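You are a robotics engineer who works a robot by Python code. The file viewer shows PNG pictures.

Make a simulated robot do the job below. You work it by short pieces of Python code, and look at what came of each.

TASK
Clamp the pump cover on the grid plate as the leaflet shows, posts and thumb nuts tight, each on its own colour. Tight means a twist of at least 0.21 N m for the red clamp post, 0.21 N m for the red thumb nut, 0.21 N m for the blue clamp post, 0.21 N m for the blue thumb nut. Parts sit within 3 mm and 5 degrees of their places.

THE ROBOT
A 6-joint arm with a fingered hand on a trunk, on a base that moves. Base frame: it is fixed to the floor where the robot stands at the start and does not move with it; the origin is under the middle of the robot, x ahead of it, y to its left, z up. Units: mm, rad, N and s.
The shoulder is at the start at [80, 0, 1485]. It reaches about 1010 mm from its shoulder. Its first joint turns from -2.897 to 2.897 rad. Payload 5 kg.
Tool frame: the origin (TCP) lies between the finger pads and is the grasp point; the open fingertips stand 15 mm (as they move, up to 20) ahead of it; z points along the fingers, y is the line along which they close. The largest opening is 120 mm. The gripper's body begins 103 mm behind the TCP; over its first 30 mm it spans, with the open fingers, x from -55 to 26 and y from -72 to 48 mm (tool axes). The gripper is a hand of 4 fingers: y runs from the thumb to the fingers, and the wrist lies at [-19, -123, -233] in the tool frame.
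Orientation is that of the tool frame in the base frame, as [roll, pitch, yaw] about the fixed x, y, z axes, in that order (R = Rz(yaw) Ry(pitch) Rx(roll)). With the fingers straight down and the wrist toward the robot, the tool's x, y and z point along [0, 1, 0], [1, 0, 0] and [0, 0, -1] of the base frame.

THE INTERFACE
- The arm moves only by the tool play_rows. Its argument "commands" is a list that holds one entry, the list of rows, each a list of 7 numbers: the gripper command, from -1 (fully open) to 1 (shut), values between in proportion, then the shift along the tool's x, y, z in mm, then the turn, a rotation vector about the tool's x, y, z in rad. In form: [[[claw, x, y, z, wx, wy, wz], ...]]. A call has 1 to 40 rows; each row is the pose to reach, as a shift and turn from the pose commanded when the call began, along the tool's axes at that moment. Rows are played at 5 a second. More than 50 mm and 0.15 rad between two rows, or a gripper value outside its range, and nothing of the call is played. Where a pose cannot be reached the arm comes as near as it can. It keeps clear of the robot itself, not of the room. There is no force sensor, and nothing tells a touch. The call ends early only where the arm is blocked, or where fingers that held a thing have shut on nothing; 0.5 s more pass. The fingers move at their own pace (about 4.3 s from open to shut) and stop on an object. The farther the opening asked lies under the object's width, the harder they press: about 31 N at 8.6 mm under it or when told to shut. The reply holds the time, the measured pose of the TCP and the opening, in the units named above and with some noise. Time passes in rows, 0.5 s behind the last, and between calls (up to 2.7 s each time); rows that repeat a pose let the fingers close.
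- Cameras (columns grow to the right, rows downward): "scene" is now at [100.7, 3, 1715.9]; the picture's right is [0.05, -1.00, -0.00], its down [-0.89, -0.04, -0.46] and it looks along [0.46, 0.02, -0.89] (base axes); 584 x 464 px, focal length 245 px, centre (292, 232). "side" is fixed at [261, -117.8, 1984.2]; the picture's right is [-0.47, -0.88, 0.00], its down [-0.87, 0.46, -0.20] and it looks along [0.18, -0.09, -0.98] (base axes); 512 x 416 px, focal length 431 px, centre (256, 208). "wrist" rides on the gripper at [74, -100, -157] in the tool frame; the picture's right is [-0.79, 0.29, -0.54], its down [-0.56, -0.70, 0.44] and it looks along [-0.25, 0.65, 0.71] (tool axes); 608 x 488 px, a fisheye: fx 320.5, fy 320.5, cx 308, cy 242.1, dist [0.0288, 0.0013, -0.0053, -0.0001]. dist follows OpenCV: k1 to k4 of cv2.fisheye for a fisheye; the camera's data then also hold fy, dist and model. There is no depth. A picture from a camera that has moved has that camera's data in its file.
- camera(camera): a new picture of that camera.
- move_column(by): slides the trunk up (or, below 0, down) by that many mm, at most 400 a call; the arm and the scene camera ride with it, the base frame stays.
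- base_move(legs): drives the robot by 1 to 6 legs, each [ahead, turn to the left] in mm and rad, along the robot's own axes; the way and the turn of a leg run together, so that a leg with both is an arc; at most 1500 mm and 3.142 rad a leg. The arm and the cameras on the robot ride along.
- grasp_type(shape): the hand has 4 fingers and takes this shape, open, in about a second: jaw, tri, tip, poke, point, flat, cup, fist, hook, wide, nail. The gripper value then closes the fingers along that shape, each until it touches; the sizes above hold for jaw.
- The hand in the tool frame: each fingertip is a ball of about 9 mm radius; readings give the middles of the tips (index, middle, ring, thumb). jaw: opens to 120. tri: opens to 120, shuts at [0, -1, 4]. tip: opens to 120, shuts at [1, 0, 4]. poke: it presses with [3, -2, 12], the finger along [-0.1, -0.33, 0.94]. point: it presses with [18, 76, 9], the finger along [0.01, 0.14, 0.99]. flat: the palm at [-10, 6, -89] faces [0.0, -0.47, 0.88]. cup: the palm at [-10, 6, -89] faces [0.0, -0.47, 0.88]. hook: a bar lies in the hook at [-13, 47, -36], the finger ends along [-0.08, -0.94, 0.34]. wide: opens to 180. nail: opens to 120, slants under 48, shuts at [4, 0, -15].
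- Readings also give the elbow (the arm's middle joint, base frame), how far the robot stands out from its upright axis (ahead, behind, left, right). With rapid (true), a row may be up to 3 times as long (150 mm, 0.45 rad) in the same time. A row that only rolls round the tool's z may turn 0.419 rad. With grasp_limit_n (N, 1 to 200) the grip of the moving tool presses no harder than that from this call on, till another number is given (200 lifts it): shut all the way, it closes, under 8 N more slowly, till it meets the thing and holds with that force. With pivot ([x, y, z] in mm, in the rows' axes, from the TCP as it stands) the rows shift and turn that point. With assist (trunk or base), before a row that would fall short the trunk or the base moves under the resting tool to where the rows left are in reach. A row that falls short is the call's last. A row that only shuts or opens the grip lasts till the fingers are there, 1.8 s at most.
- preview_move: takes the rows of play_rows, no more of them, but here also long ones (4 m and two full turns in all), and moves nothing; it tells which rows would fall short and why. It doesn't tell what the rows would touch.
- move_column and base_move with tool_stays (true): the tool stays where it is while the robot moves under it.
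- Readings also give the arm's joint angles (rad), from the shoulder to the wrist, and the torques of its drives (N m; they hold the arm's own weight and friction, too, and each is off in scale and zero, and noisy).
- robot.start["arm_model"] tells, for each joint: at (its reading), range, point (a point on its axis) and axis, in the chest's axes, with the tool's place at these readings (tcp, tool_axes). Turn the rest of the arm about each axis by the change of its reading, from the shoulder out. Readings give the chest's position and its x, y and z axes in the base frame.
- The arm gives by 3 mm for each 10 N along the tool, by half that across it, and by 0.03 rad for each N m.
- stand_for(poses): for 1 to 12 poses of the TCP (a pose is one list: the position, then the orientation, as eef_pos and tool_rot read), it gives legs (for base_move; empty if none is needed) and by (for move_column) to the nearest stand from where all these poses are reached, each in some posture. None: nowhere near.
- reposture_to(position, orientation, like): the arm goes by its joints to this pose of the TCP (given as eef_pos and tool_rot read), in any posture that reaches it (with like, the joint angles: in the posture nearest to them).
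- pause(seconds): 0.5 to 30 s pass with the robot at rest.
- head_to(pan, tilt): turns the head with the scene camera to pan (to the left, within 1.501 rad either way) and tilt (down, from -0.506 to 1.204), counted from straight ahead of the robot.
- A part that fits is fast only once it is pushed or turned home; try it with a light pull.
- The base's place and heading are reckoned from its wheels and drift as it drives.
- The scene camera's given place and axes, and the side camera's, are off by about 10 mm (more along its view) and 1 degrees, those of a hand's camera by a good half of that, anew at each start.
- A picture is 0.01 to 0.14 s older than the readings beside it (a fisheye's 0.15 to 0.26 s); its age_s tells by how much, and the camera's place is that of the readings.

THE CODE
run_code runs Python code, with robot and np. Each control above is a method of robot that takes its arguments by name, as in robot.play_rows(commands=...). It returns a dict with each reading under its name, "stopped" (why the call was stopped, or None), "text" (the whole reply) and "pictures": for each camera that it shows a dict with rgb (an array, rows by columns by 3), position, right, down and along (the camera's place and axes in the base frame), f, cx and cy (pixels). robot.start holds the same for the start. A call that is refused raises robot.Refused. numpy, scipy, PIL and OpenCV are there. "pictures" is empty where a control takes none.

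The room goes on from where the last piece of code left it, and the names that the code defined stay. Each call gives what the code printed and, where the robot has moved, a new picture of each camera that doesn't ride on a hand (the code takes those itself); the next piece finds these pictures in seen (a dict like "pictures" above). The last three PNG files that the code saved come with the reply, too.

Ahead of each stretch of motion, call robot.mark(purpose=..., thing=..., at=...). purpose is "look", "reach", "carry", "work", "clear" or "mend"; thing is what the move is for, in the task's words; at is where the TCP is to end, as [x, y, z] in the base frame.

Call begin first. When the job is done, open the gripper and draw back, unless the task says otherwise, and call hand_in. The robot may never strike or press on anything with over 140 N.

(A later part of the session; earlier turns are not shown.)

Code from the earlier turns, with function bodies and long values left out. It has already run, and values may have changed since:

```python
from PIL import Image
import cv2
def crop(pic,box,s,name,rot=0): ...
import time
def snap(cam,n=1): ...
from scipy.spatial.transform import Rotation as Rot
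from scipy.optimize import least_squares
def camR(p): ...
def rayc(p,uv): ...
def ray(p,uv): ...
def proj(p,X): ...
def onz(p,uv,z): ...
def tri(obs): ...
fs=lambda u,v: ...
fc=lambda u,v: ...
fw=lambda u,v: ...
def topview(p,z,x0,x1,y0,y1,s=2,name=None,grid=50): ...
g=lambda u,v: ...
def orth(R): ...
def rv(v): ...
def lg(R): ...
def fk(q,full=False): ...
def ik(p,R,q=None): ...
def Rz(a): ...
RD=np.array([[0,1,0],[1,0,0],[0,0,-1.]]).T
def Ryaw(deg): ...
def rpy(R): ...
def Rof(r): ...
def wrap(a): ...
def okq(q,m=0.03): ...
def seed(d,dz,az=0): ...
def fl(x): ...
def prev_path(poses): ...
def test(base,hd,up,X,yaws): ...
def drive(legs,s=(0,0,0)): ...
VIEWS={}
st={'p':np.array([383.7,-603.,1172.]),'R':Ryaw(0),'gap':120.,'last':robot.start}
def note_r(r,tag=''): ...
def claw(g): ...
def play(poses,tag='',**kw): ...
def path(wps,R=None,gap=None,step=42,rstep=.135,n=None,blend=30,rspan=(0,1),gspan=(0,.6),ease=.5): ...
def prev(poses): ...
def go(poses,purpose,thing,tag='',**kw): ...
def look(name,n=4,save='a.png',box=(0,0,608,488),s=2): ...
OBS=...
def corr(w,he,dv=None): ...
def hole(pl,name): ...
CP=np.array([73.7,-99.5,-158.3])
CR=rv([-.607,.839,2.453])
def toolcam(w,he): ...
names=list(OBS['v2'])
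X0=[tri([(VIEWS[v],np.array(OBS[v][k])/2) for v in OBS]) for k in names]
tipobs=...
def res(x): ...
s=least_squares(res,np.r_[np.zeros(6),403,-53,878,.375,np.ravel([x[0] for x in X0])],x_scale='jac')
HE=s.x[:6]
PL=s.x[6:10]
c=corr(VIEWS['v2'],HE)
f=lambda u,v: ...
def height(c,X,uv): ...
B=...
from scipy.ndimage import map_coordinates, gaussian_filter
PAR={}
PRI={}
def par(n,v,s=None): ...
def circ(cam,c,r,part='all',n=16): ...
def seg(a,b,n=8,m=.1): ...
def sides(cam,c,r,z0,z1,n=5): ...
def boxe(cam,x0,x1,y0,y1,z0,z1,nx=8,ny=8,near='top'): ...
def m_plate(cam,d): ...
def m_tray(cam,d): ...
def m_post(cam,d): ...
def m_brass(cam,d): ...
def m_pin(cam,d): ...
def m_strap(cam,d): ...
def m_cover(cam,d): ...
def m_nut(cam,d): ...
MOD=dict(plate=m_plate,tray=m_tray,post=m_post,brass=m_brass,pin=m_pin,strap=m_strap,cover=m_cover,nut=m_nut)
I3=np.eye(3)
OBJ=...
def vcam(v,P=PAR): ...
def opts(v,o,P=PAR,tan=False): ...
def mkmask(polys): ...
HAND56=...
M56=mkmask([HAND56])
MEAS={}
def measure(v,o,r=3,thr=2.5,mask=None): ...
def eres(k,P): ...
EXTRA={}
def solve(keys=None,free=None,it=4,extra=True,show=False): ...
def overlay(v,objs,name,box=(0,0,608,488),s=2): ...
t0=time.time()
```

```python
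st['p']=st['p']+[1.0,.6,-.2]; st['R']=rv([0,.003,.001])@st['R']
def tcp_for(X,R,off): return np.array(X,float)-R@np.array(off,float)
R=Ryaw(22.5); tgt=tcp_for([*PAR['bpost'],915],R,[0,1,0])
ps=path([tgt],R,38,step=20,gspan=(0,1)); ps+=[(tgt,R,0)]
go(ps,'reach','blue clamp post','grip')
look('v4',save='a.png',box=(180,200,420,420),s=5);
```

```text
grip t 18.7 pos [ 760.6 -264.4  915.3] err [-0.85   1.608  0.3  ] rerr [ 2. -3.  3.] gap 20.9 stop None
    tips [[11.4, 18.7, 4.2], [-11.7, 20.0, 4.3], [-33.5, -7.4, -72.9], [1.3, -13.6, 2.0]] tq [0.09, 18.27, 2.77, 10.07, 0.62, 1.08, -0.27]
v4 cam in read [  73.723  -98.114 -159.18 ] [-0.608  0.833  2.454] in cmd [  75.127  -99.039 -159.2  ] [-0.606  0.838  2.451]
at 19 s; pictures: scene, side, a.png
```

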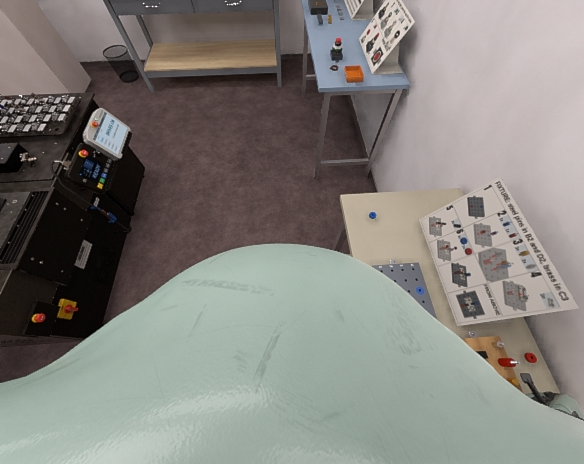

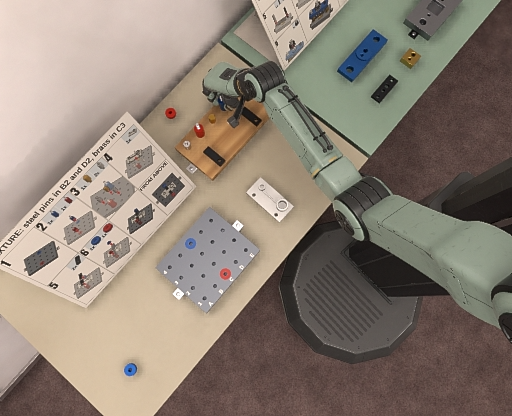

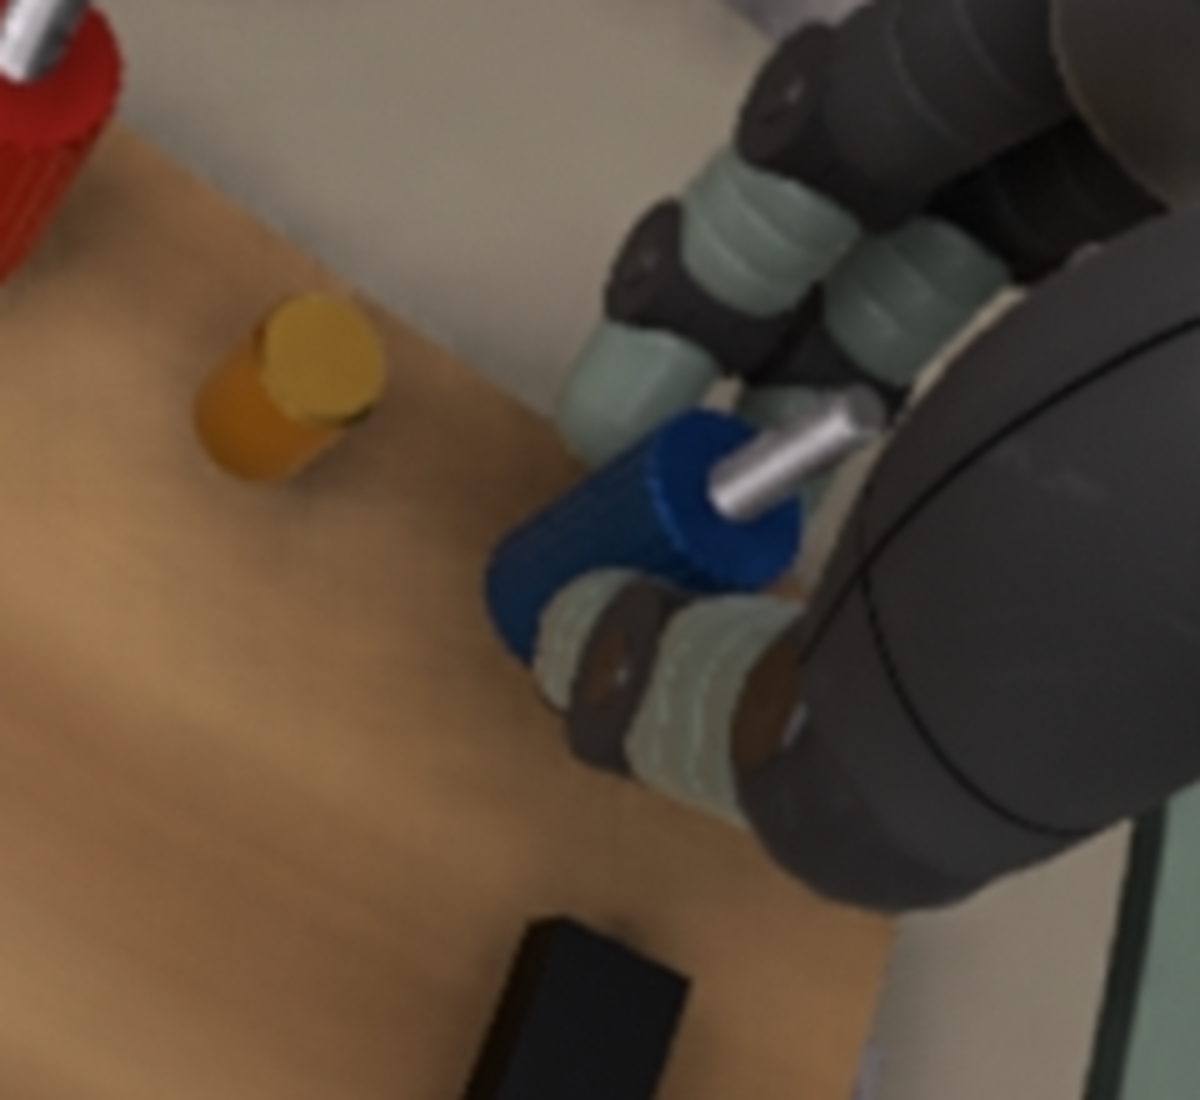

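```python
def toolpose(P,c):
    Rc=CR@rv(P['he'][3:]); pc=CP+CR@P['he'][:3]
    Rt=np.array([c['right'],c['down'],c['along']]).T@Rc.T; return c['position']-Rt@pc,Rt
def held(name,model,p,rot=(0,0,0),sp=30,sr=(.2,.2,.2)):
    # pose in the tool frame; the local frame is upright (x along tool y) when the tool points down
    par(name,[*p,*rot],[sp]*3+list(sr))
    def fp(P,c):
        pt,Rt=toolpose(P,c); return pt+Rt@P[name][:3],Rt@RD.T@rv([*P[name][3:5],0])@Rz(P[name][5])
    OBJ[name]=(model,[name],fp)
def z5(pl,o=(180,200),s=5): return [(2*(o[0]+u/s),2*(o[1]+v/s)) for u,v in pl]
THUMB21=[(1216,976),(1216,490),(1130,445),(1030,405),(880,325),(815,325),(780,400)]+z5([(1160,205),(1010,295),(900,415),(855,510),(805,600),(690,595),(620,565),(560,585),(530,660),(570,755),(750,830),(830,905),(950,915)])+[(925,670),(980,800),(1100,880),(1140,976)]
FING21=[(815,325),(700,385)]+z5([(745,70),(690,180),(610,260),(555,400),(585,455),(690,395),(770,410),(860,375),(900,410),(1160,205)])
M21=mkmask([THUMB21]); M21F=mkmask([THUMB21,FING21]); VIEWS['v4']['mask']=M21F
held('hb4','post',(0,2,31))
SC=['tray','s1','s2','pin1','brass','rpost','rnut']
for rr in (6,4,3,2):
    for o in SC: measure('v4',o,rr)
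    measure('v4','hb4',rr,mask=M21)
    solve(it=3,show=['he','hb4','d_v4','bpost','D_post','tz'] if rr==2 else False)
print(OBJ['hb4'][2](PAR,vcam('v4')))
overlay('v4',SC+['hb4'],'b.png',(0,170,400,488),3.5)
go(path([st['p']+[0,0,60]],step=16),'carry','blue clamp post','lift')
look('v5',save='a.png',box=(180,200,420,420),s=5)['mask']=M21F
```

```text
med res px 0.1461626374250415
  D_post [12.111 39.026  3.101] +- [0.052 0.222 0.065]
  bpost [ 762.581 -265.658] +- [1.217 0.643]
  d_v4 [-0.445 -0.082 -0.833  0.001 -0.002 -0.001] +- [0.347 0.353 0.345 0.001 0.001 0.001]
  hb4 [ 1.173 -2.005 18.476 -0.126 -0.146 -0.   ] +- [0.928 1.253 2.075 0.007 0.008 0.2  ]
  he [-0.838 -1.971 -3.923 -0.002 -0.003 -0.018] +- [0.543 0.753 1.647 0.003 0.003 0.003]
  tz [884.536] +- [1.517]
(array([ 758.865, -264.15 ,  896.758]), array([[ 0.91 , -0.373, -0.183],
       [ 0.389,  0.919,  0.06 ],
       [ 0.146, -0.126,  0.981]]))
lift t 20.2 pos [ 761.7 -265.9  974. ] err [ 0.25   0.108 -1.   ] rerr [ 2. -3.  3.] gap 20.7 stop None
    tips [[11.4, 18.7, 4.2], [-11.7, 20.0, 4.3], [-31.9, -5.7, -77.0], [1.3, -13.6, 2.0]] tq [-1.09, 18.43, 2.46, 9.18, 0.56, 1.23, -0.31]
v5 cam in read [  74.769  -99.846 -158.585] [-0.609  0.836  2.456] in cmd [  74.363 -100.329 -157.3  ] [-0.608  0.841  2.453]
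at 20 s; pictures: scene, side, b.png, a.png
```

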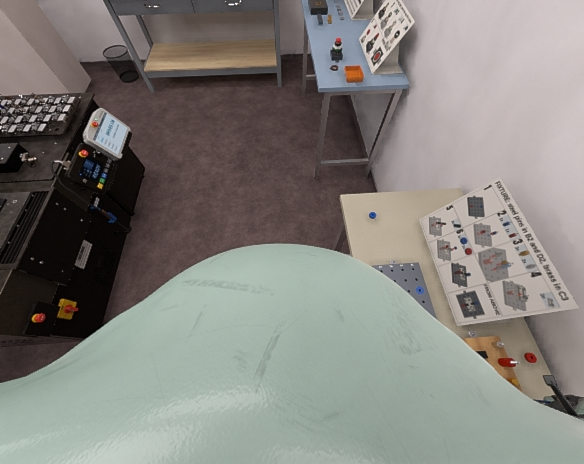

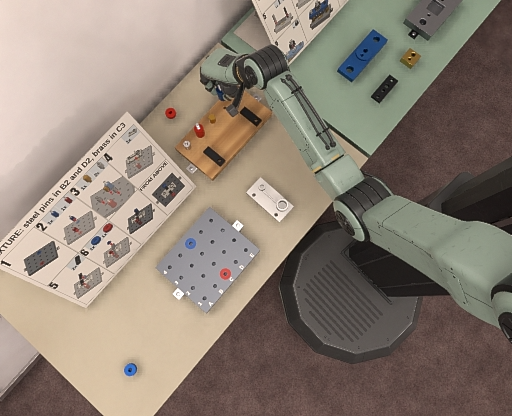

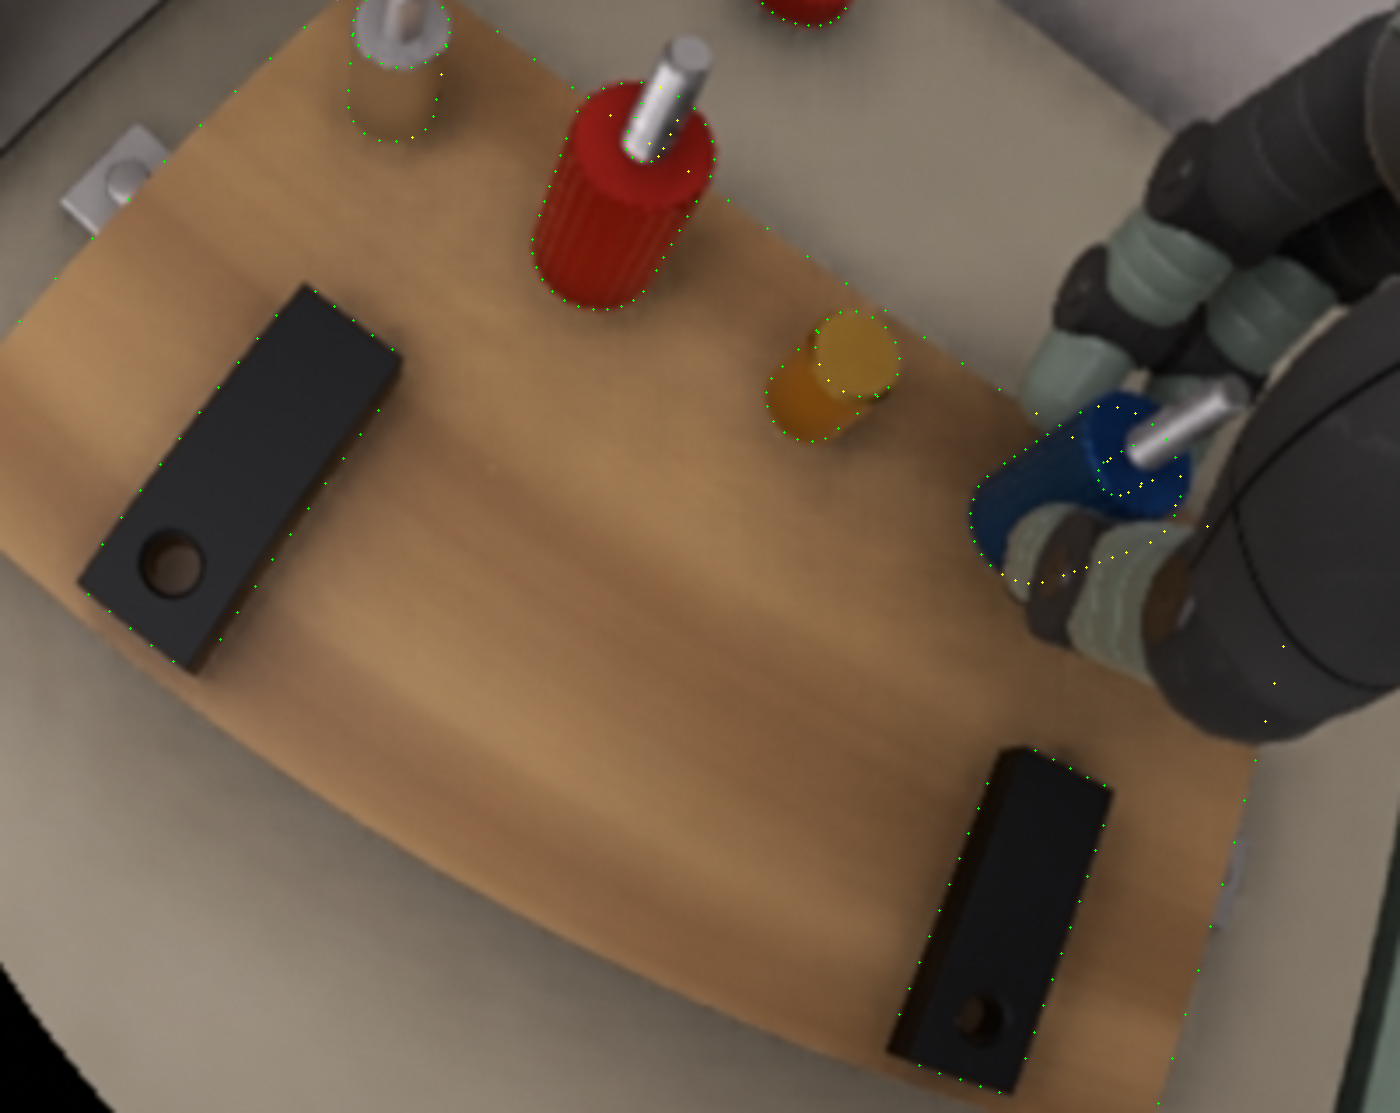

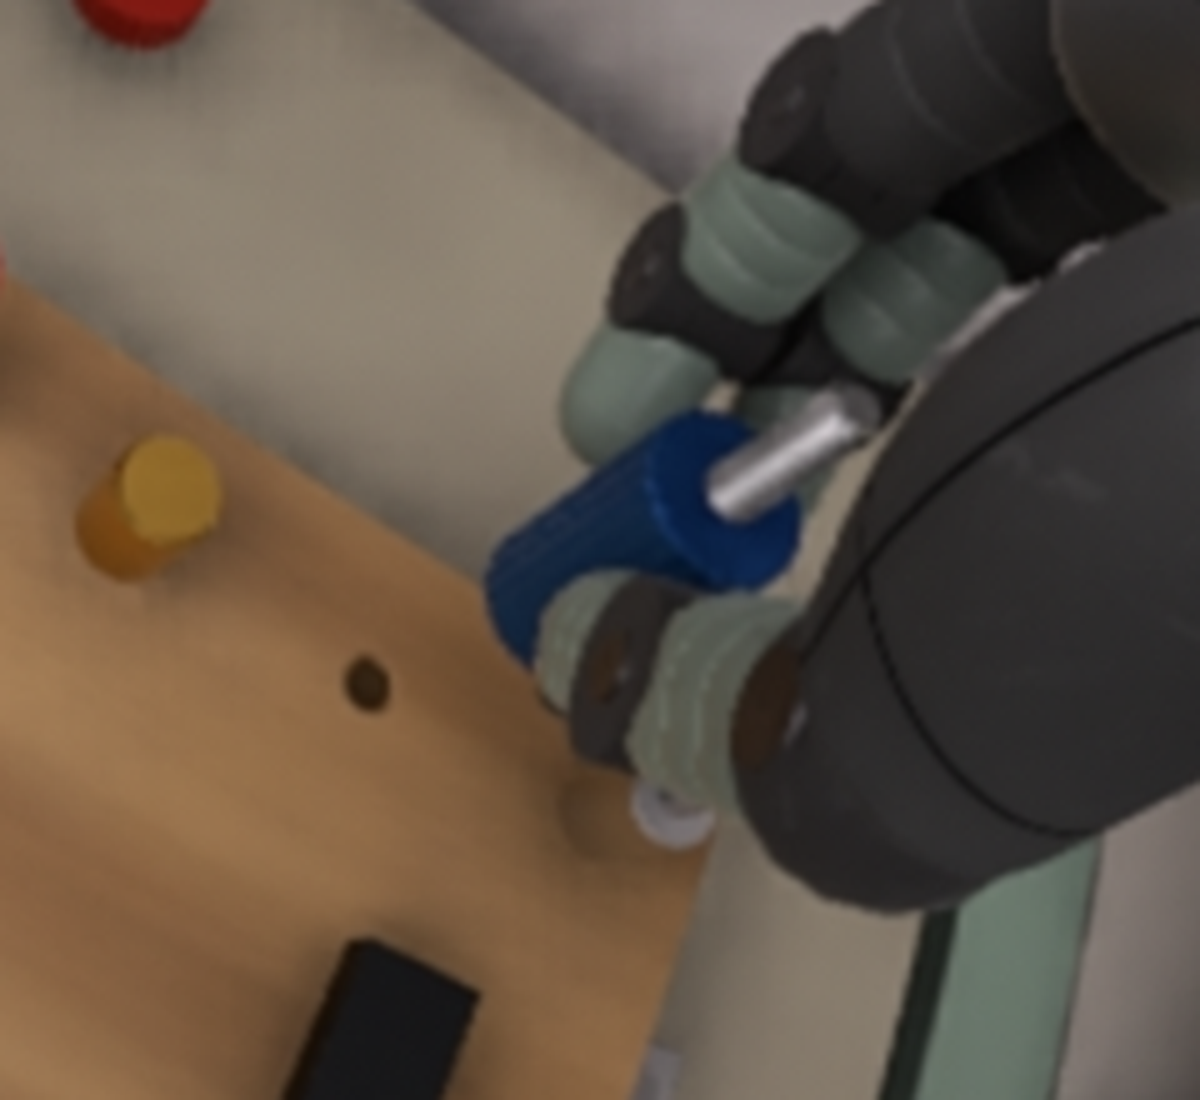

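```python
def refuse():
    global CP,CR
    CP=np.mean([w['Rt'].T@(w['position']-w['eef']) for w in VIEWS.values()],0); CR=Rot.from_matrix([w['Rt'].T@camR(w) for w in VIEWS.values()]).mean().as_matrix()
    for w in VIEWS.values(): w.pop('tp',None)
def vtool(v,P=PAR):
    w=VIEWS[v]
    if 'tp' not in w:
        R2=camR(w)@CR.T; p2=w['position']-R2@CP
        w['tp']=(p2+w['eef'])/2; w['tR']=Rot.from_matrix([R2,w['Rt']]).mean().as_matrix()
    if 'd_'+v not in P: par('d_'+v,[0]*6,[.45,.45,.45,.0015,.0015,.0015])
    d=P['d_'+v]; return w['tp']+d[:3],rv(d[3:])@w['tR']
def vcam(v,P=PAR):
    w=VIEWS[v]; p,R=vtool(v,P); i=P['intr']; he=P['he']
    c=dict(f=w['f']+i[0],fy=w['fy']+i[0],cx=w['cx']+i[1],cy=w['cy']+i[2],dist=w['dist'],model='fisheye',rgb=w['rgb'])
    c['position']=p+R@(CP+CR@he[:3]); c['right'],c['down'],c['along']=(R@CR@rv(he[3:])).T; return c
def m_post(cam,d): return [circ(cam,(0,0,0),d[0],'near',24),circ(cam,(0,0,d[1]),d[0],'all',28),circ(cam,(0,0,d[1]),d[2],'near',12),circ(cam,(0,0,d[1]+d[3]),d[2],'far',12)]+sides(cam,(0,0),d[0],0,d[1],8)
MOD['post']=m_post; par('D_post',[12.1,39,3.7,23],2)
def fitpts(v,name,pairs,w=1):
    def f(x):
        P=dict(PAR); P[name]=x; c=vcam(v,P); p,R=OBJ[name][2](P,c)
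        return np.r_[np.concatenate([(proj(c,p+R@np.array(X,float))-uv)/w for X,uv in pairs]),(x-PRI[name][0])/PRI[name][1]]
    vcam(v); PAR[name]=least_squares(f,PAR[name]).x; print(name,PAR[name],f(PAR[name]).round(1))
f5=lambda u,v:np.array([180+u/5,200+v/5])
MOD['thole']=lambda cam,d:[circ(cam,(0,0,0),d[0],n=14)]; par('D_thole',[4.3],1)
for k in B: OBJ[k+'_h']=('thole',)+OBJ[k][1:]
for n,v in (('hb4','v4'),('hb5','v5')):
    held(n,'post',(0,1,30.5),sp=1); fitpts(v,n,[((0,0,39),f5(724,502)),((0,0,62),f5(857,410))]); PRI[n][1][:3]=[10,10,10]
EXTRA['seat4']=(lambda P:np.r_[(OBJ['hb4'][2](P,vcam('v4',P))[0][2]-P['tz'][0]-.5)/.5,(P['hb4'][2]-P['hb5'][2])/.1],['hb4','hb5','tz','d_v4'])
MEAS={k:v for k,v in MEAS.items() if OBJ[k[1]][0]!='post'}
for rr in (4,3,2,2):
    for v in ('v1','v2','v3'):
        for o in SC+['bpost','plate','cover','pin2']: measure(v,o,rr)
    for v in ('v4','v5'):
        for o in SC: measure(v,o,rr)
        measure(v,'hb'+v[1],rr,mask=M21)
    measure('v5','bpost_h',rr)
    solve(it=3)
solve(it=1,show=['he','intr','hb4','hb5','d_v4','d_v5','bpost','D_post','D_thole','tz','plate'])
print(OBJ['hb4'][2](PAR,vcam('v4')))
overlay('v5',['hb5','bpost_h','brass'],'a.png',(230,240,380,370),8); overlay('v4',['rpost','pin1'],'b.png',(90,140,230,280),8)
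```

```text
hb4 [-0.289  0.441 30.584  0.059  0.187  0.   ] [ 0.4 -1.4 -0.3  0.9 -0.3 -0.6  0.1  0.3  0.9  0. ]
hb5 [-0.289  0.441 30.584  0.059  0.187  0.   ] [ 0.4 -1.4 -0.3  0.9 -0.3 -0.6  0.1  0.3  0.9  0. ]
med res px 0.1368643307685153
  D_post [12.104 39.136  2.846 25.938] +- [0.04  0.164 0.057 0.157]
  D_thole [4.799] +- [0.138]
  bpost [ 763.042 -265.785] +- [1.147 0.582]
  d_v4 [ 0.294 -0.173 -0.205 -0.    -0.002 -0.001] +- [0.269 0.269 0.292 0.001 0.001 0.001]
  d_v5 [ 0.023 -0.028 -0.284 -0.001 -0.002  0.   ] +- [0.262 0.268 0.258 0.001 0.001 0.001]
  hb4 [-1.488  1.392 28.127 -0.009  0.104 -0.   ] +- [0.782 0.962 1.429 0.004 0.005 0.2  ]
  hb5 [-1.809  1.277 28.118 -0.024  0.099  0.   ] +- [0.782 0.961 1.429 0.004 0.005 0.2  ]
  he [-1.311 -1.56  -3.706 -0.001 -0.001 -0.019] +- [0.506 0.697 1.603 0.003 0.003 0.002]
  intr [-0.315  0.877  0.012] +- [0.654 0.798 0.807]
  plate [410.6   -45.891 877.535   0.398] +- [1.415 0.971 1.62  0.003]
  tz [883.929] +- [1.447]
(array([ 763.192, -265.4  ,  887.261]), array([[ 0.919, -0.385,  0.089],
       [ 0.382,  0.923,  0.048],
       [-0.101, -0.01 ,  0.995]]))
at 20 s; pictures: a.png, b.png
```

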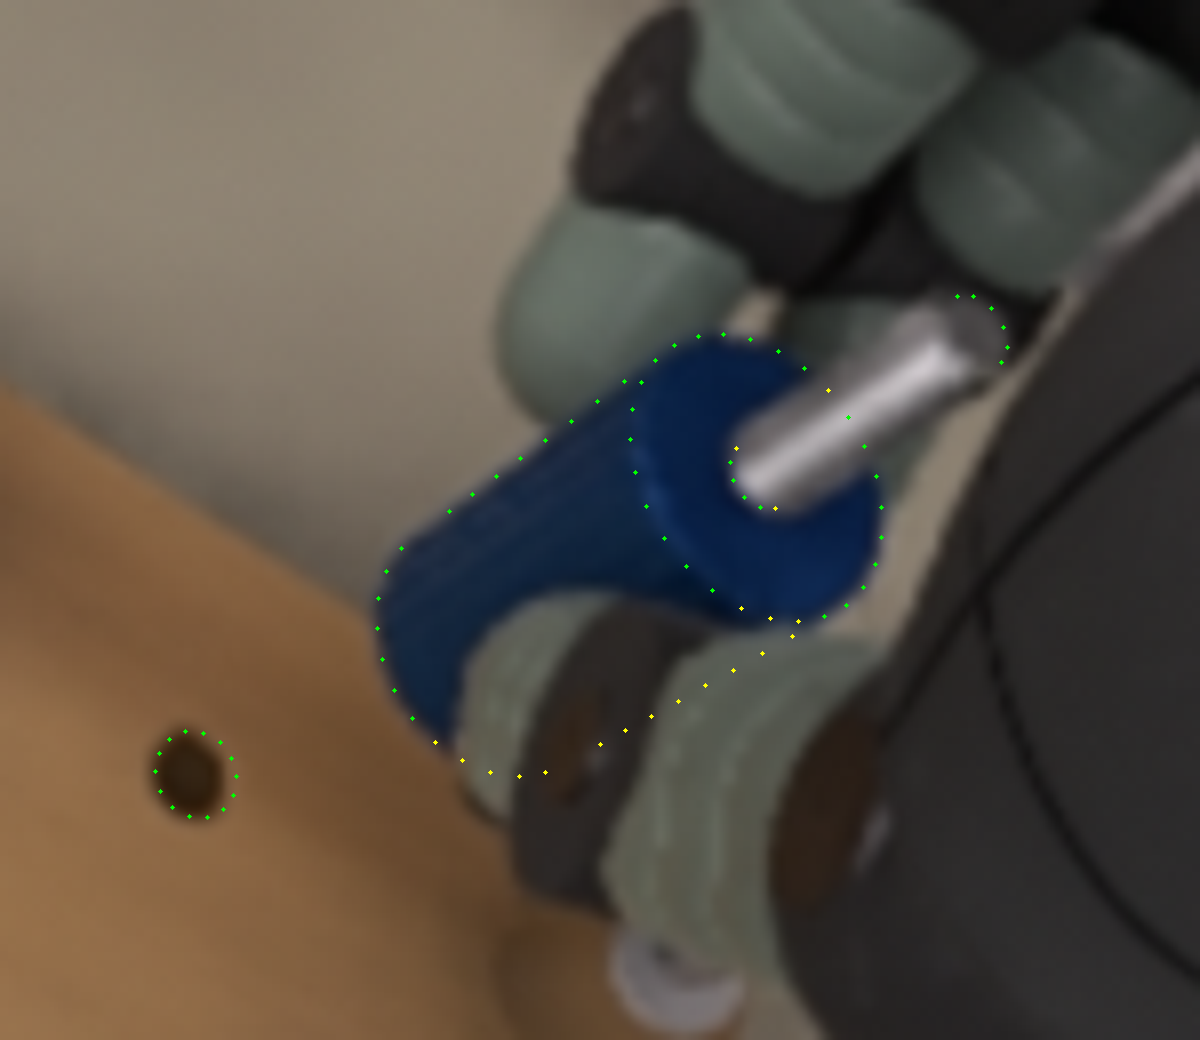

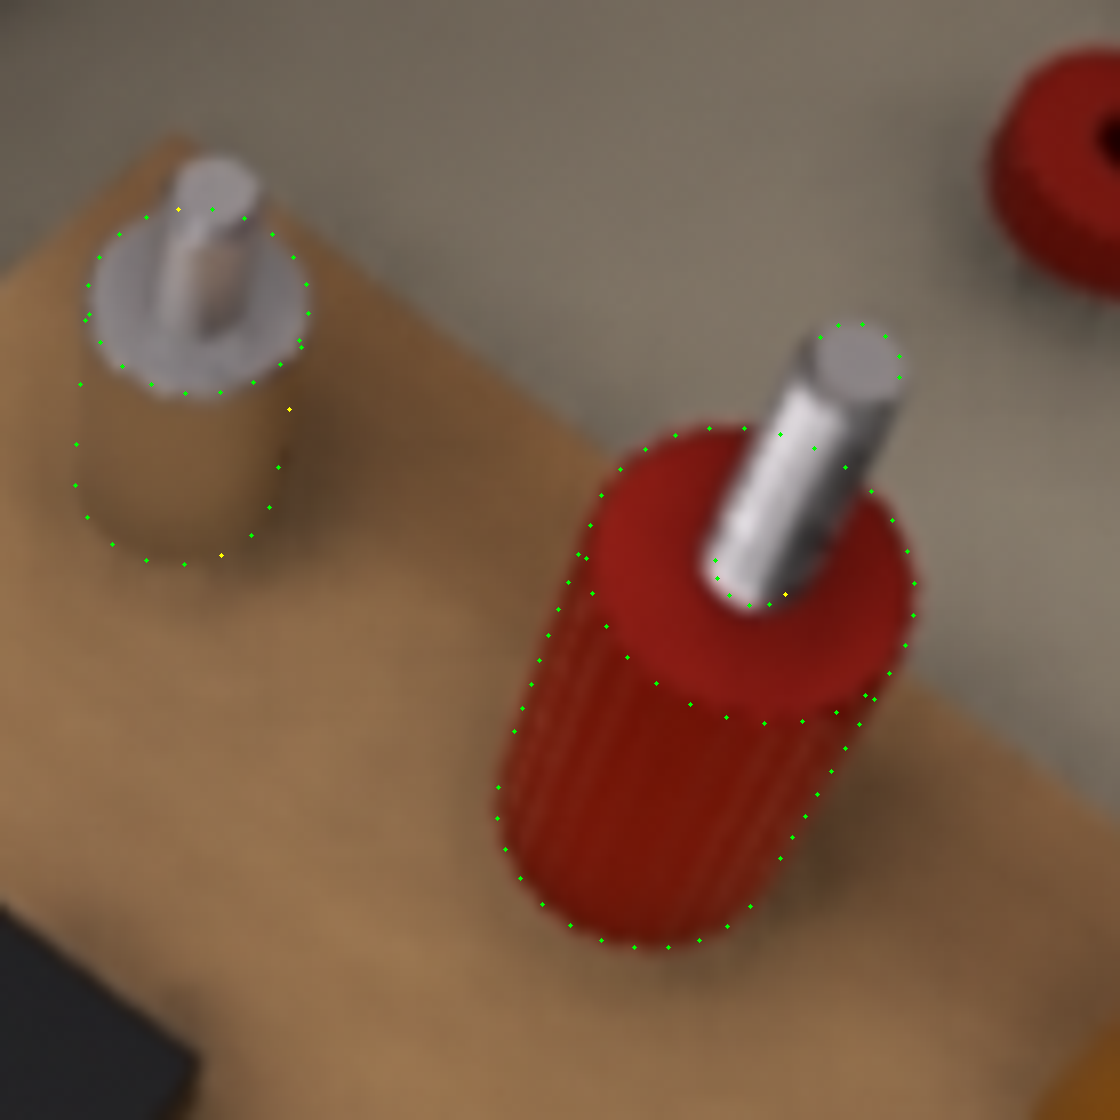

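```python
def m_post(cam,d): return [circ(cam,(0,0,0),d[4],'near',24),circ(cam,(0,0,d[1]),d[4],'far',24),circ(cam,(0,0,d[1]),d[2],'near',12),circ(cam,(0,0,d[1]+d[3]),d[5],'far',12)]+sides(cam,(0,0),d[0],0,d[1],8)
MOD['post']=m_post; par('D_post',[12.1,39.5,3.7,25,12,3.2],[1,2,.1,2,1,.5]); MEAS={k:v for k,v in MEAS.items() if OBJ[k[1]][0]!='post'}
def place_pose(name,X,yaw,loc=(0,0,0)):
    h=PAR[name]; R=Rz(np.radians(yaw))@rv([*h[3:5],0]).T@RD
    Ro=R@RD.T@rv([*h[3:5],0])@Rz(h[5])
    return np.array(X,float)-R@h[:3]-Ro@np.array(loc,float),R
C4=hole(PAR['plate'],'C4')
p,R=place_pose('hb5',(560,-150,950),40)
go(path([(690,-250,982),p],R,blend=60),'carry','blue clamp post','mid')
look('v6',save='b.png')['mask']=mkmask([THUMB21,FING21,z5([(470,560),(690,395),(820,520),(560,720)])])
p,R=place_pose('hb5',C4+[0,0,30],150)
go(path([p],R),'carry','blue clamp post','hov')
look('v7',save='a.png')['mask']=VIEWS['v6']['mask']
```

```text
mid t 22.5 pos [ 557.1 -152.5  977.7] err [ 0.933 -0.782 -0.191] rerr [ 1. -3. -5.] gap 20.7 stop None
    tips [[11.4, 18.7, 4.2], [-11.7, 20.0, 4.3], [-31.9, -5.7, -77.0], [1.3, -13.6, 2.0]] tq [-0.11, 11.13, 2.33, 9.11, 0.69, 1.12, -0.42]
v6 cam in read [  73.584  -99.171 -158.995] [-0.61   0.839  2.454] in cmd [  73.194  -99.104 -158.354] [-0.616  0.842  2.457]
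hov t 26.5 pos [468.9 -24.8 932.8] err [ 0.06   0.864 -2.626] rerr [ 2. -2. -1.] gap 20.1 stop None
    tips [[12.2, 18.3, 3.4], [-10.5, 19.4, 3.5], [-32.8, -5.1, -76.8], [0.5, -15.7, 1.4]] tq [-0.06, 19.33, 2.49, 8.18, 1.49, -0.65, -0.29]
v7 cam in read [  73.502  -99.997 -158.286] [-0.604  0.837  2.455] in cmd [  73.128  -99.679 -155.562] [-0.607  0.835  2.454]
at 27 s; pictures: scene, side, b.png, a.png
```

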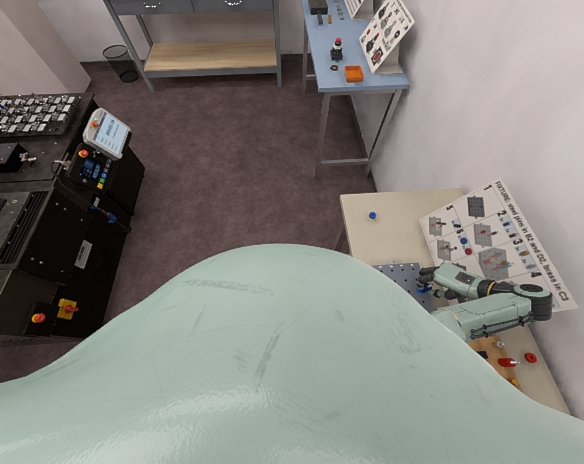

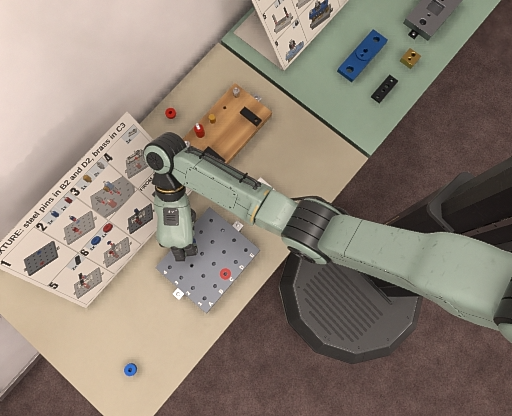

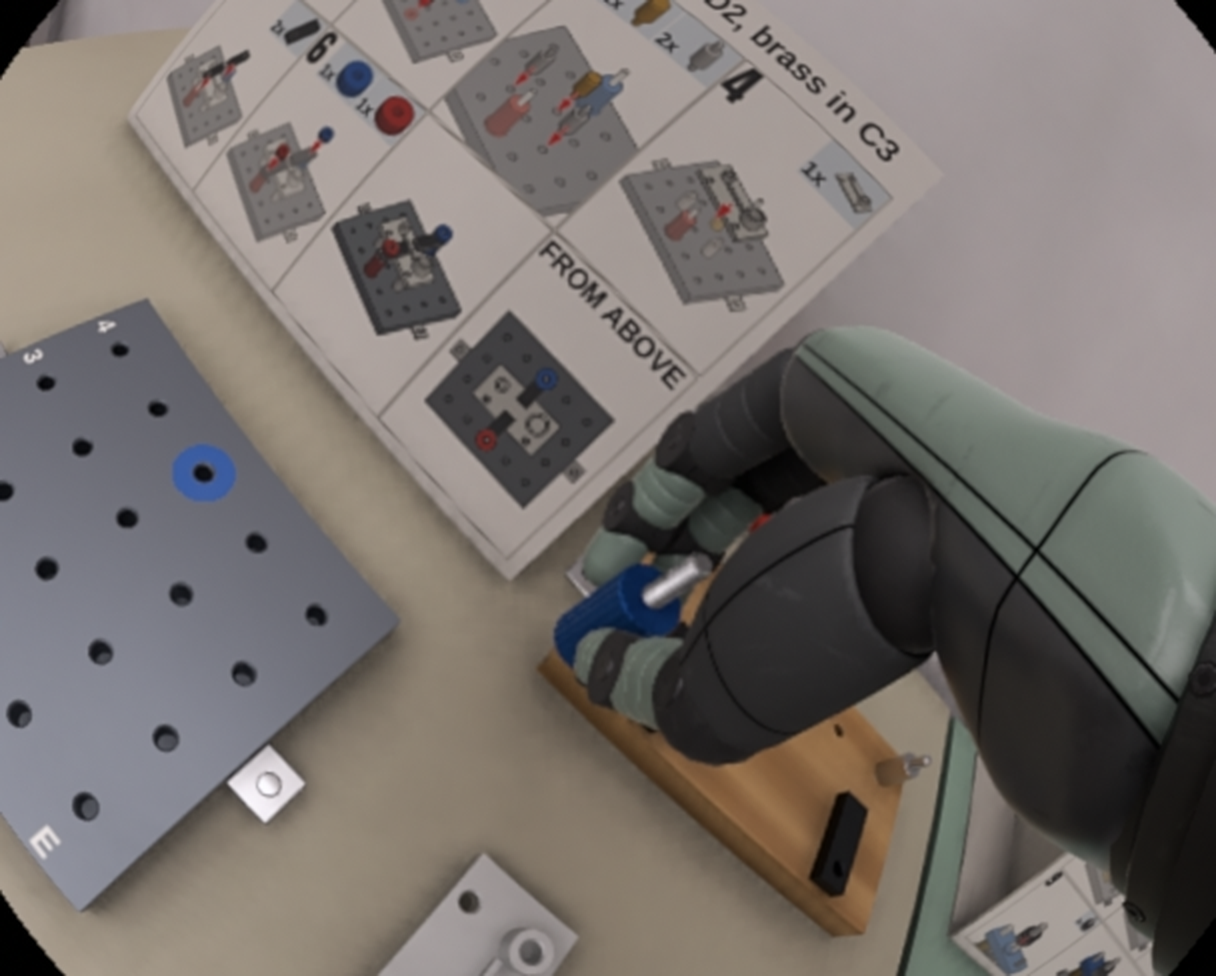

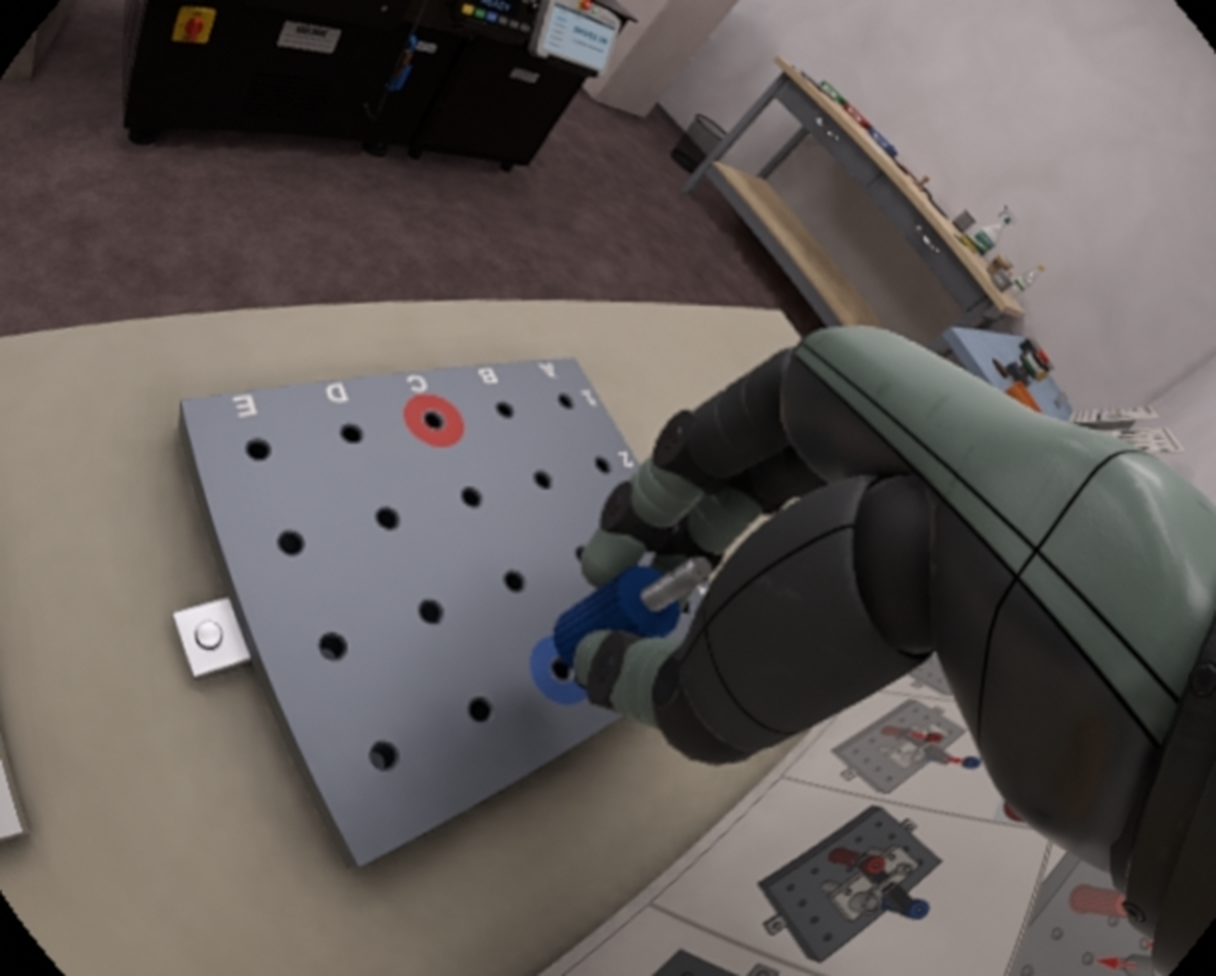

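```python
refuse(); print(CP,lg(CR))
for n in ('hb6','hb7'): held(n,'post',PAR['hb5'][:3],PAR['hb5'][3:],sp=10)
def link(a,b,s=.1): EXTRA['l'+a+b]=(lambda P:np.r_[(P[a][2]-P[b][2])/s],[a,b])
link('hb5','hb6');link('hb6','hb7')
for rr in (8,5,3,2,2):
    for v in ('v6','v7'):
        measure(v,'plate',rr); measure(v,'hb'+v[1],min(rr,3),mask=M21)
    for o in ('cover','s2','pin2','bpost_h'): measure('v6',o,min(rr,4))
    if rr<4:
        for v in ('v1','v2','v3'):
            for o in SC+['bpost','plate','cover','pin2']: measure(v,o,rr)
        for v in ('v4','v5'):
            for o in SC: measure(v,o,rr)
            measure(v,'hb'+v[1],rr,mask=M21)
    solve(it=3)
solve(it=1,show=True)
def wpose(v,o): return OBJ[o][2](PAR,vcam(v))
print(wpose('v4','hb4')); print(wpose('v7','hb7'),hole(PAR['plate'],'C4'))
overlay('v7',['hb7','plate'],'a.png',(70,160,380,450),4)
```

```text
[  73.947  -99.38  -158.424] [-0.607  0.838  2.453]
med res px 0.14650491855121542
  D_brass [ 7.988 26.049] +- [0.048 0.243]
  D_cover [60.235 28.807 19.96   4.525] +- [0.12  0.079 0.117 0.064]
  D_nut [14.449  9.451] +- [0.088 0.279]
  D_pin [ 8.726 24.308] +- [0.041 0.166]
  D_plate [  4.464  14.241  88.366 104.501] +- [0.027 0.068 0.113 0.087]
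  D_post [12.159 40.126  3.623 25.286 11.849  2.832] +- [0.04  0.203 0.061 0.183 0.056 0.072]
  D_strap [ 9.842 51.838 10.876  8.88 ] +- [2.122 2.122 0.048 0.202]
  D_thole [4.503] +- [0.123]
  D_tray [ 64.243 124.261] +- [3.252 0.256]
  bpost [ 760.943 -266.031] +- [0.56  0.442]
  brass [ 740.907 -220.077] +- [0.529 0.405]
  cover [ 477.405 -260.488  870.617    0.363] +- [0.323 0.32  0.925 0.003]
  d_v1 [ 0.072  0.65  -1.224  0.     0.001  0.001] +- [0.352 0.349 0.328 0.001 0.001 0.001]
  d_v2 [ 0.01  -0.255  0.48   0.     0.001  0.001] +- [0.257 0.233 0.261 0.001 0.001 0.001]
  d_v3 [-0.486  0.333  0.201  0.001  0.002  0.001] +- [0.259 0.262 0.249 0.001 0.001 0.001]
  d_v4 [ 0.557 -0.086 -0.07  -0.    -0.001 -0.001] +- [0.26  0.263 0.271 0.001 0.001 0.001]
  d_v5 [ 0.16   0.047 -0.15  -0.001 -0.002  0.   ] +- [0.256 0.26  0.247 0.001 0.001 0.001]
  d_v6 [-0.467 -0.915 -0.388 -0.001 -0.     0.003] +- [0.276 0.28  0.237 0.001 0.001 0.001]
  d_v7 [ 0.184  0.349  1.032  0.     0.002 -0.005] +- [0.436 0.412 0.333 0.001 0.001 0.001]
  hb4 [-1.934  1.517 28.23  -0.073 -0.058  0.   ] +- [0.4   0.51  0.933 0.004 0.005 0.2  ]
  hb5 [-2.18   1.259 28.226 -0.08  -0.058  0.   ] +- [0.401 0.509 0.933 0.004 0.005 0.2  ]
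  hb6 [-1.998 -0.013 28.221 -0.011  0.12   0.   ] +- [0.398 0.515 0.935 0.005 0.007 0.2  ]
  hb7 [-1.57  -0.067 28.22  -0.002  0.098 -0.   ] +- [0.399 0.512 0.938 0.005 0.006 0.2  ]
  he [-1.628 -1.04  -6.902  0.004  0.004 -0.018] +- [0.441 0.476 0.706 0.002 0.002 0.001]
  intr [-0.822  1.299 -0.974] +- [0.441 0.707 0.67 ]
  pin1 [ 702.949 -128.233] +- [0.491 0.413]
  pin2 [ 779.936 -311.844] +- [0.632 0.52 ]
  plate [408.661 -46.055 878.293   0.401] +- [0.385 0.363 0.757 0.002]
  rnut [ 821.24  -126.467] +- [0.854 0.594]
  rpost [ 722.339 -174.005] +- [0.502 0.395]
  s1 [ 626.283 -187.576    0.4  ] +- [1.992 0.885 0.003]
  s2 [ 684.024 -325.436    0.396] +- [2.015 0.911 0.003]
  table [866.952] +- [1.137]
  tray [ 707.943 -234.195    0.397] +- [3.043 1.334 0.002]
  tz [886.332] +- [0.911]
(array([ 763.787, -265.716,  887.256]), array([[ 0.921, -0.381, -0.084],
       [ 0.386,  0.922,  0.044],
       [ 0.06 , -0.073,  0.996]]))
(array([467.531, -22.488, 905.442]), array([[-0.864, -0.504,  0.011],
       [ 0.504, -0.863,  0.018],
       [ 0.   ,  0.021,  1.   ]])) [463.903 -22.638 878.293]
at 27 s; pictures: a.png
```

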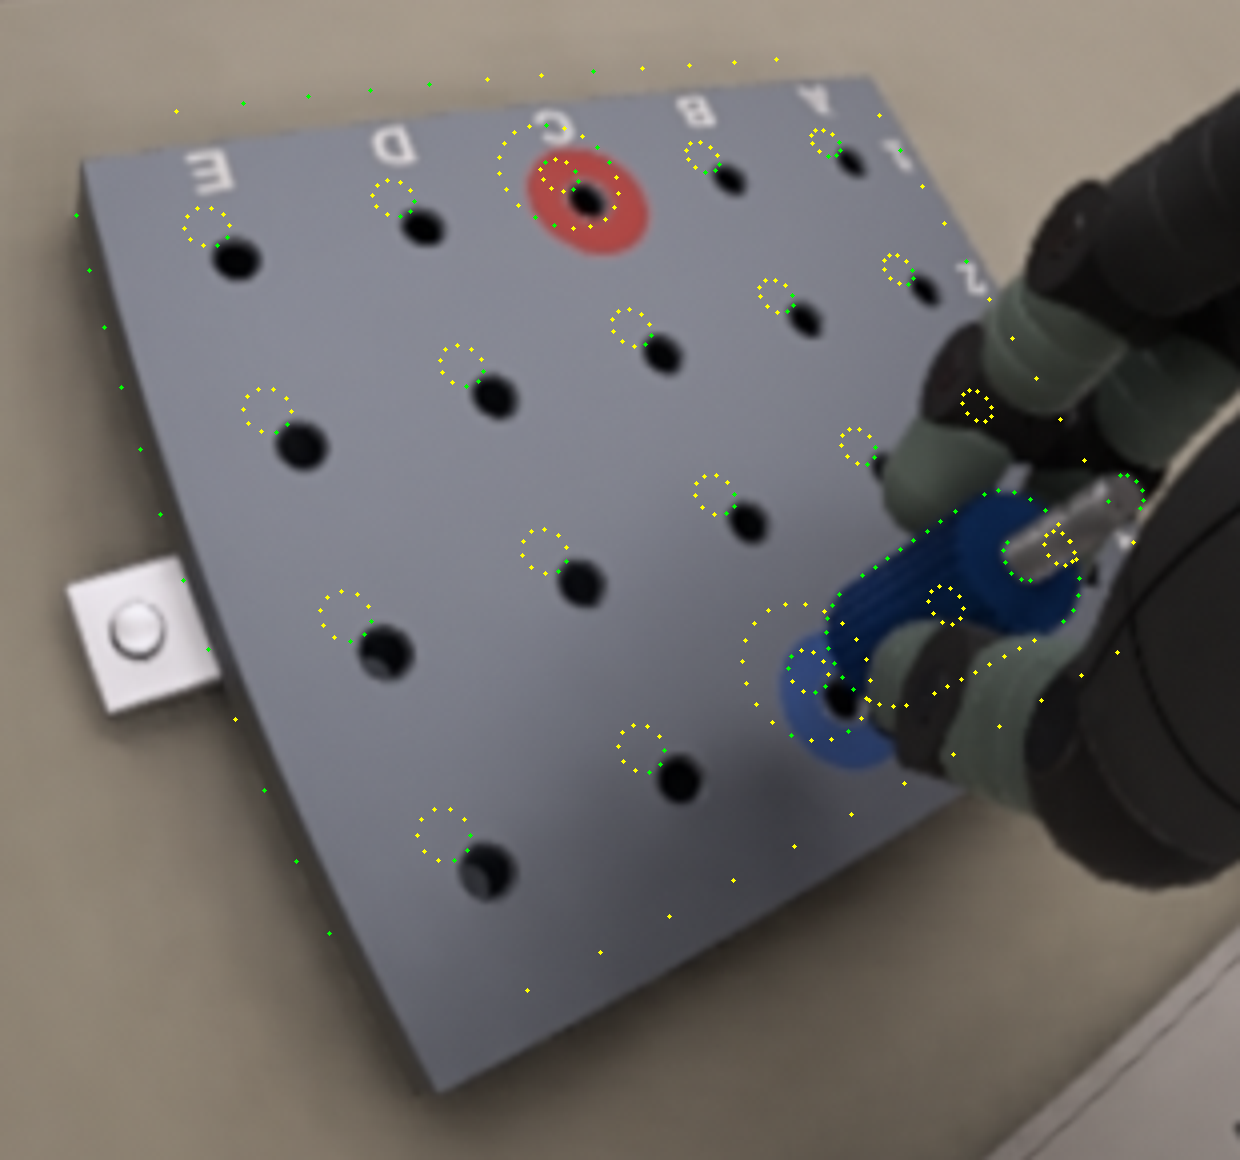

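```python
HN=[c+r for c in 'ABCDE' for r in '1234']
def init_plate(v,skip=(),rad=16):
    w=VIEWS[v]; g=np.log(w['rgbf'].mean(2)+5); dog=gaussian_filter(g,2.5)-gaussian_filter(g,7)
    c=vcam(v); X=np.array([hole(PAR['plate'],h) for h in HN if h not in skip]); uv=proj(c,X)
    m=cv2.erode(w.get('mask',M56),np.ones((25,25),np.uint8))
    ok=np.array([0<=u<608 and 0<=x<488 and m[int(x),int(u)]>0 for u,x in uv]); X=X[ok];uv=uv[ok]
    def best(uv,r):
        S=np.array([(a,b) for a in range(-r,r+1) for b in range(-r,r+1)]); Q=uv[None]+S[:,None]-.5
        return S[np.maximum(map_coordinates(dog,[Q[...,1],Q[...,0]],order=1),-1.2).sum(1).argmin()]
    sh=best(uv,rad); m=np.array([p+sh+best((p+sh)[None],4) for p in uv])
    def f(d):
        P=dict(PAR);P['d_'+v]=d; return np.r_[(proj(vcam(v,P),X)-m).ravel(),d/[3,3,3,.01,.01,.01]]
    PAR['d_'+v]=least_squares(f,PAR['d_'+v],loss='soft_l1').x; print(v,'shift',sh,len(X),PAR['d_'+v])
init_plate('v7')
for n in ('hb4','hb5','hb6'): PAR[n]=PAR['hb7'].copy()
def remeasure(rr):
    for (v,o) in list(MEAS): measure(v,o,rr,mask=HM.get(o))
HM={n:M21 for n in ('hb4','hb5','hb6','hb7')}
for rr in (3,2,2):
    remeasure(rr); solve(it=5)
solve(it=1,show=True)
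print(wpose('v4','hb4')); print(wpose('v7','hb7'),hole(PAR['plate'],'C4')); print(EXTRA['tips'][0](PAR))
overlay('v7',['hb7','plate'],'a.png',(70,160,380,450),4);overlay('v6',['hb6','plate','cover','s2','pin2'],'b.png',(0,140,480,488),3)
```

```text
v7 shift [8 7] 15 [-4.903 -5.329  0.695 -0.005  0.004 -0.005]
med res px 0.14719134676092022
  D_brass [ 7.989 26.053] +- [0.048 0.244]
  D_cover [60.27  28.815 19.964  4.525] +- [0.12  0.079 0.117 0.064]
  D_nut [14.462  9.445] +- [0.088 0.279]
  D_pin [ 8.73  24.323] +- [0.041 0.165]
  D_plate [  4.43   14.214  88.318 104.628] +- [0.021 0.051 0.084 0.071]
  D_post [12.163 40.279  3.576 25.201 11.825  2.822] +- [0.039 0.187 0.055 0.164 0.053 0.075]
  D_strap [ 9.848 51.848 10.885  8.855] +- [2.122 2.122 0.048 0.203]
  D_thole [4.511] +- [0.121]
  D_tray [ 74.585 124.284] +- [2.696 0.253]
  bpost [ 761.886 -263.356] +- [0.556 0.472]
  brass [ 742.216 -217.287] +- [0.524 0.434]
  cover [ 478.262 -255.97   869.617    0.356] +- [0.317 0.318 0.99  0.003]
  d_v1 [ 0.045  1.335 -0.686  0.001  0.001  0.001] +- [0.351 0.354 0.325 0.001 0.001 0.001]
  d_v2 [-0.219  0.066  0.612  0.     0.001  0.002] +- [0.257 0.235 0.261 0.001 0.001 0.001]
  d_v3 [-0.614  0.095  0.072  0.     0.002  0.001] +- [0.259 0.263 0.246 0.001 0.001 0.001]
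  d_v4 [ 0.42  -0.247 -0.289 -0.001 -0.001 -0.   ] +- [0.259 0.264 0.269 0.001 0.001 0.001]
  d_v5 [-0.003 -0.205 -0.287 -0.001 -0.002  0.001] +- [0.256 0.262 0.244 0.001 0.001 0.001]
  d_v6 [ 0.668 -0.25  -0.141 -0.001 -0.001  0.002] +- [0.276 0.284 0.234 0.001 0.001 0.001]
  d_v7 [-0.367 -0.557  0.661 -0.003  0.001 -0.006] +- [0.435 0.422 0.316 0.001 0.001 0.001]
  hb4 [ 0.621  2.373 29.405  0.009  0.122  0.   ] +- [0.408 0.494 0.965 0.005 0.006 0.2  ]
  hb5 [ 0.312  2.191 29.397 -0.004  0.119 -0.   ] +- [0.409 0.502 0.966 0.005 0.006 0.2  ]
  hb6 [ 0.182  2.152 29.391 -0.008  0.12   0.   ] +- [0.409 0.503 0.969 0.004 0.006 0.2  ]
  hb7 [ 0.6    2.087 29.387  0.001  0.099  0.   ] +- [0.41  0.503 0.972 0.005 0.006 0.2  ]
  he [-3.221 -4.018 -5.511 -0.001  0.005 -0.012] +- [0.492 0.511 0.721 0.002 0.002 0.001]
  intr [-0.294  1.443 -0.603] +- [0.427 0.692 0.645]
  pin1 [ 704.919 -125.112] +- [0.488 0.435]
  pin2 [ 780.513 -309.215] +- [0.632 0.547]
  plate [410.878 -40.972 877.98    0.394] +- [0.393 0.361 0.841 0.002]
  rnut [ 823.354 -124.062] +- [0.849 0.626]
  rpost [ 723.946 -171.089] +- [0.497 0.422]
  s1 [ 627.801 -183.952    0.393] +- [1.996 0.878 0.003]
  s2 [ 684.628 -322.242    0.389] +- [2.021 0.908 0.003]
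  table [865.555] +- [1.19]
  tray [ 699.559 -235.009    0.39 ] +- [2.536 1.075 0.002]
  tz [885.156] +- [0.975]
(array([ 763.469, -263.203,  885.864]), array([[ 0.916, -0.384,  0.113],
       [ 0.382,  0.923,  0.038],
       [-0.119,  0.008,  0.993]]))
(array([463.949, -24.221, 904.165]), array([[-0.863, -0.505,  0.011],
       [ 0.505, -0.863,  0.023],
       [-0.002,  0.026,  1.   ]])) [466.28  -17.939 877.98 ]
[-0.396  0.872  0.869  1.675  1.5    0.979  0.518  1.392  0.461  2.384  2.363  1.136  2.397  2.476]
at 27 s; pictures: a.png, b.png
```

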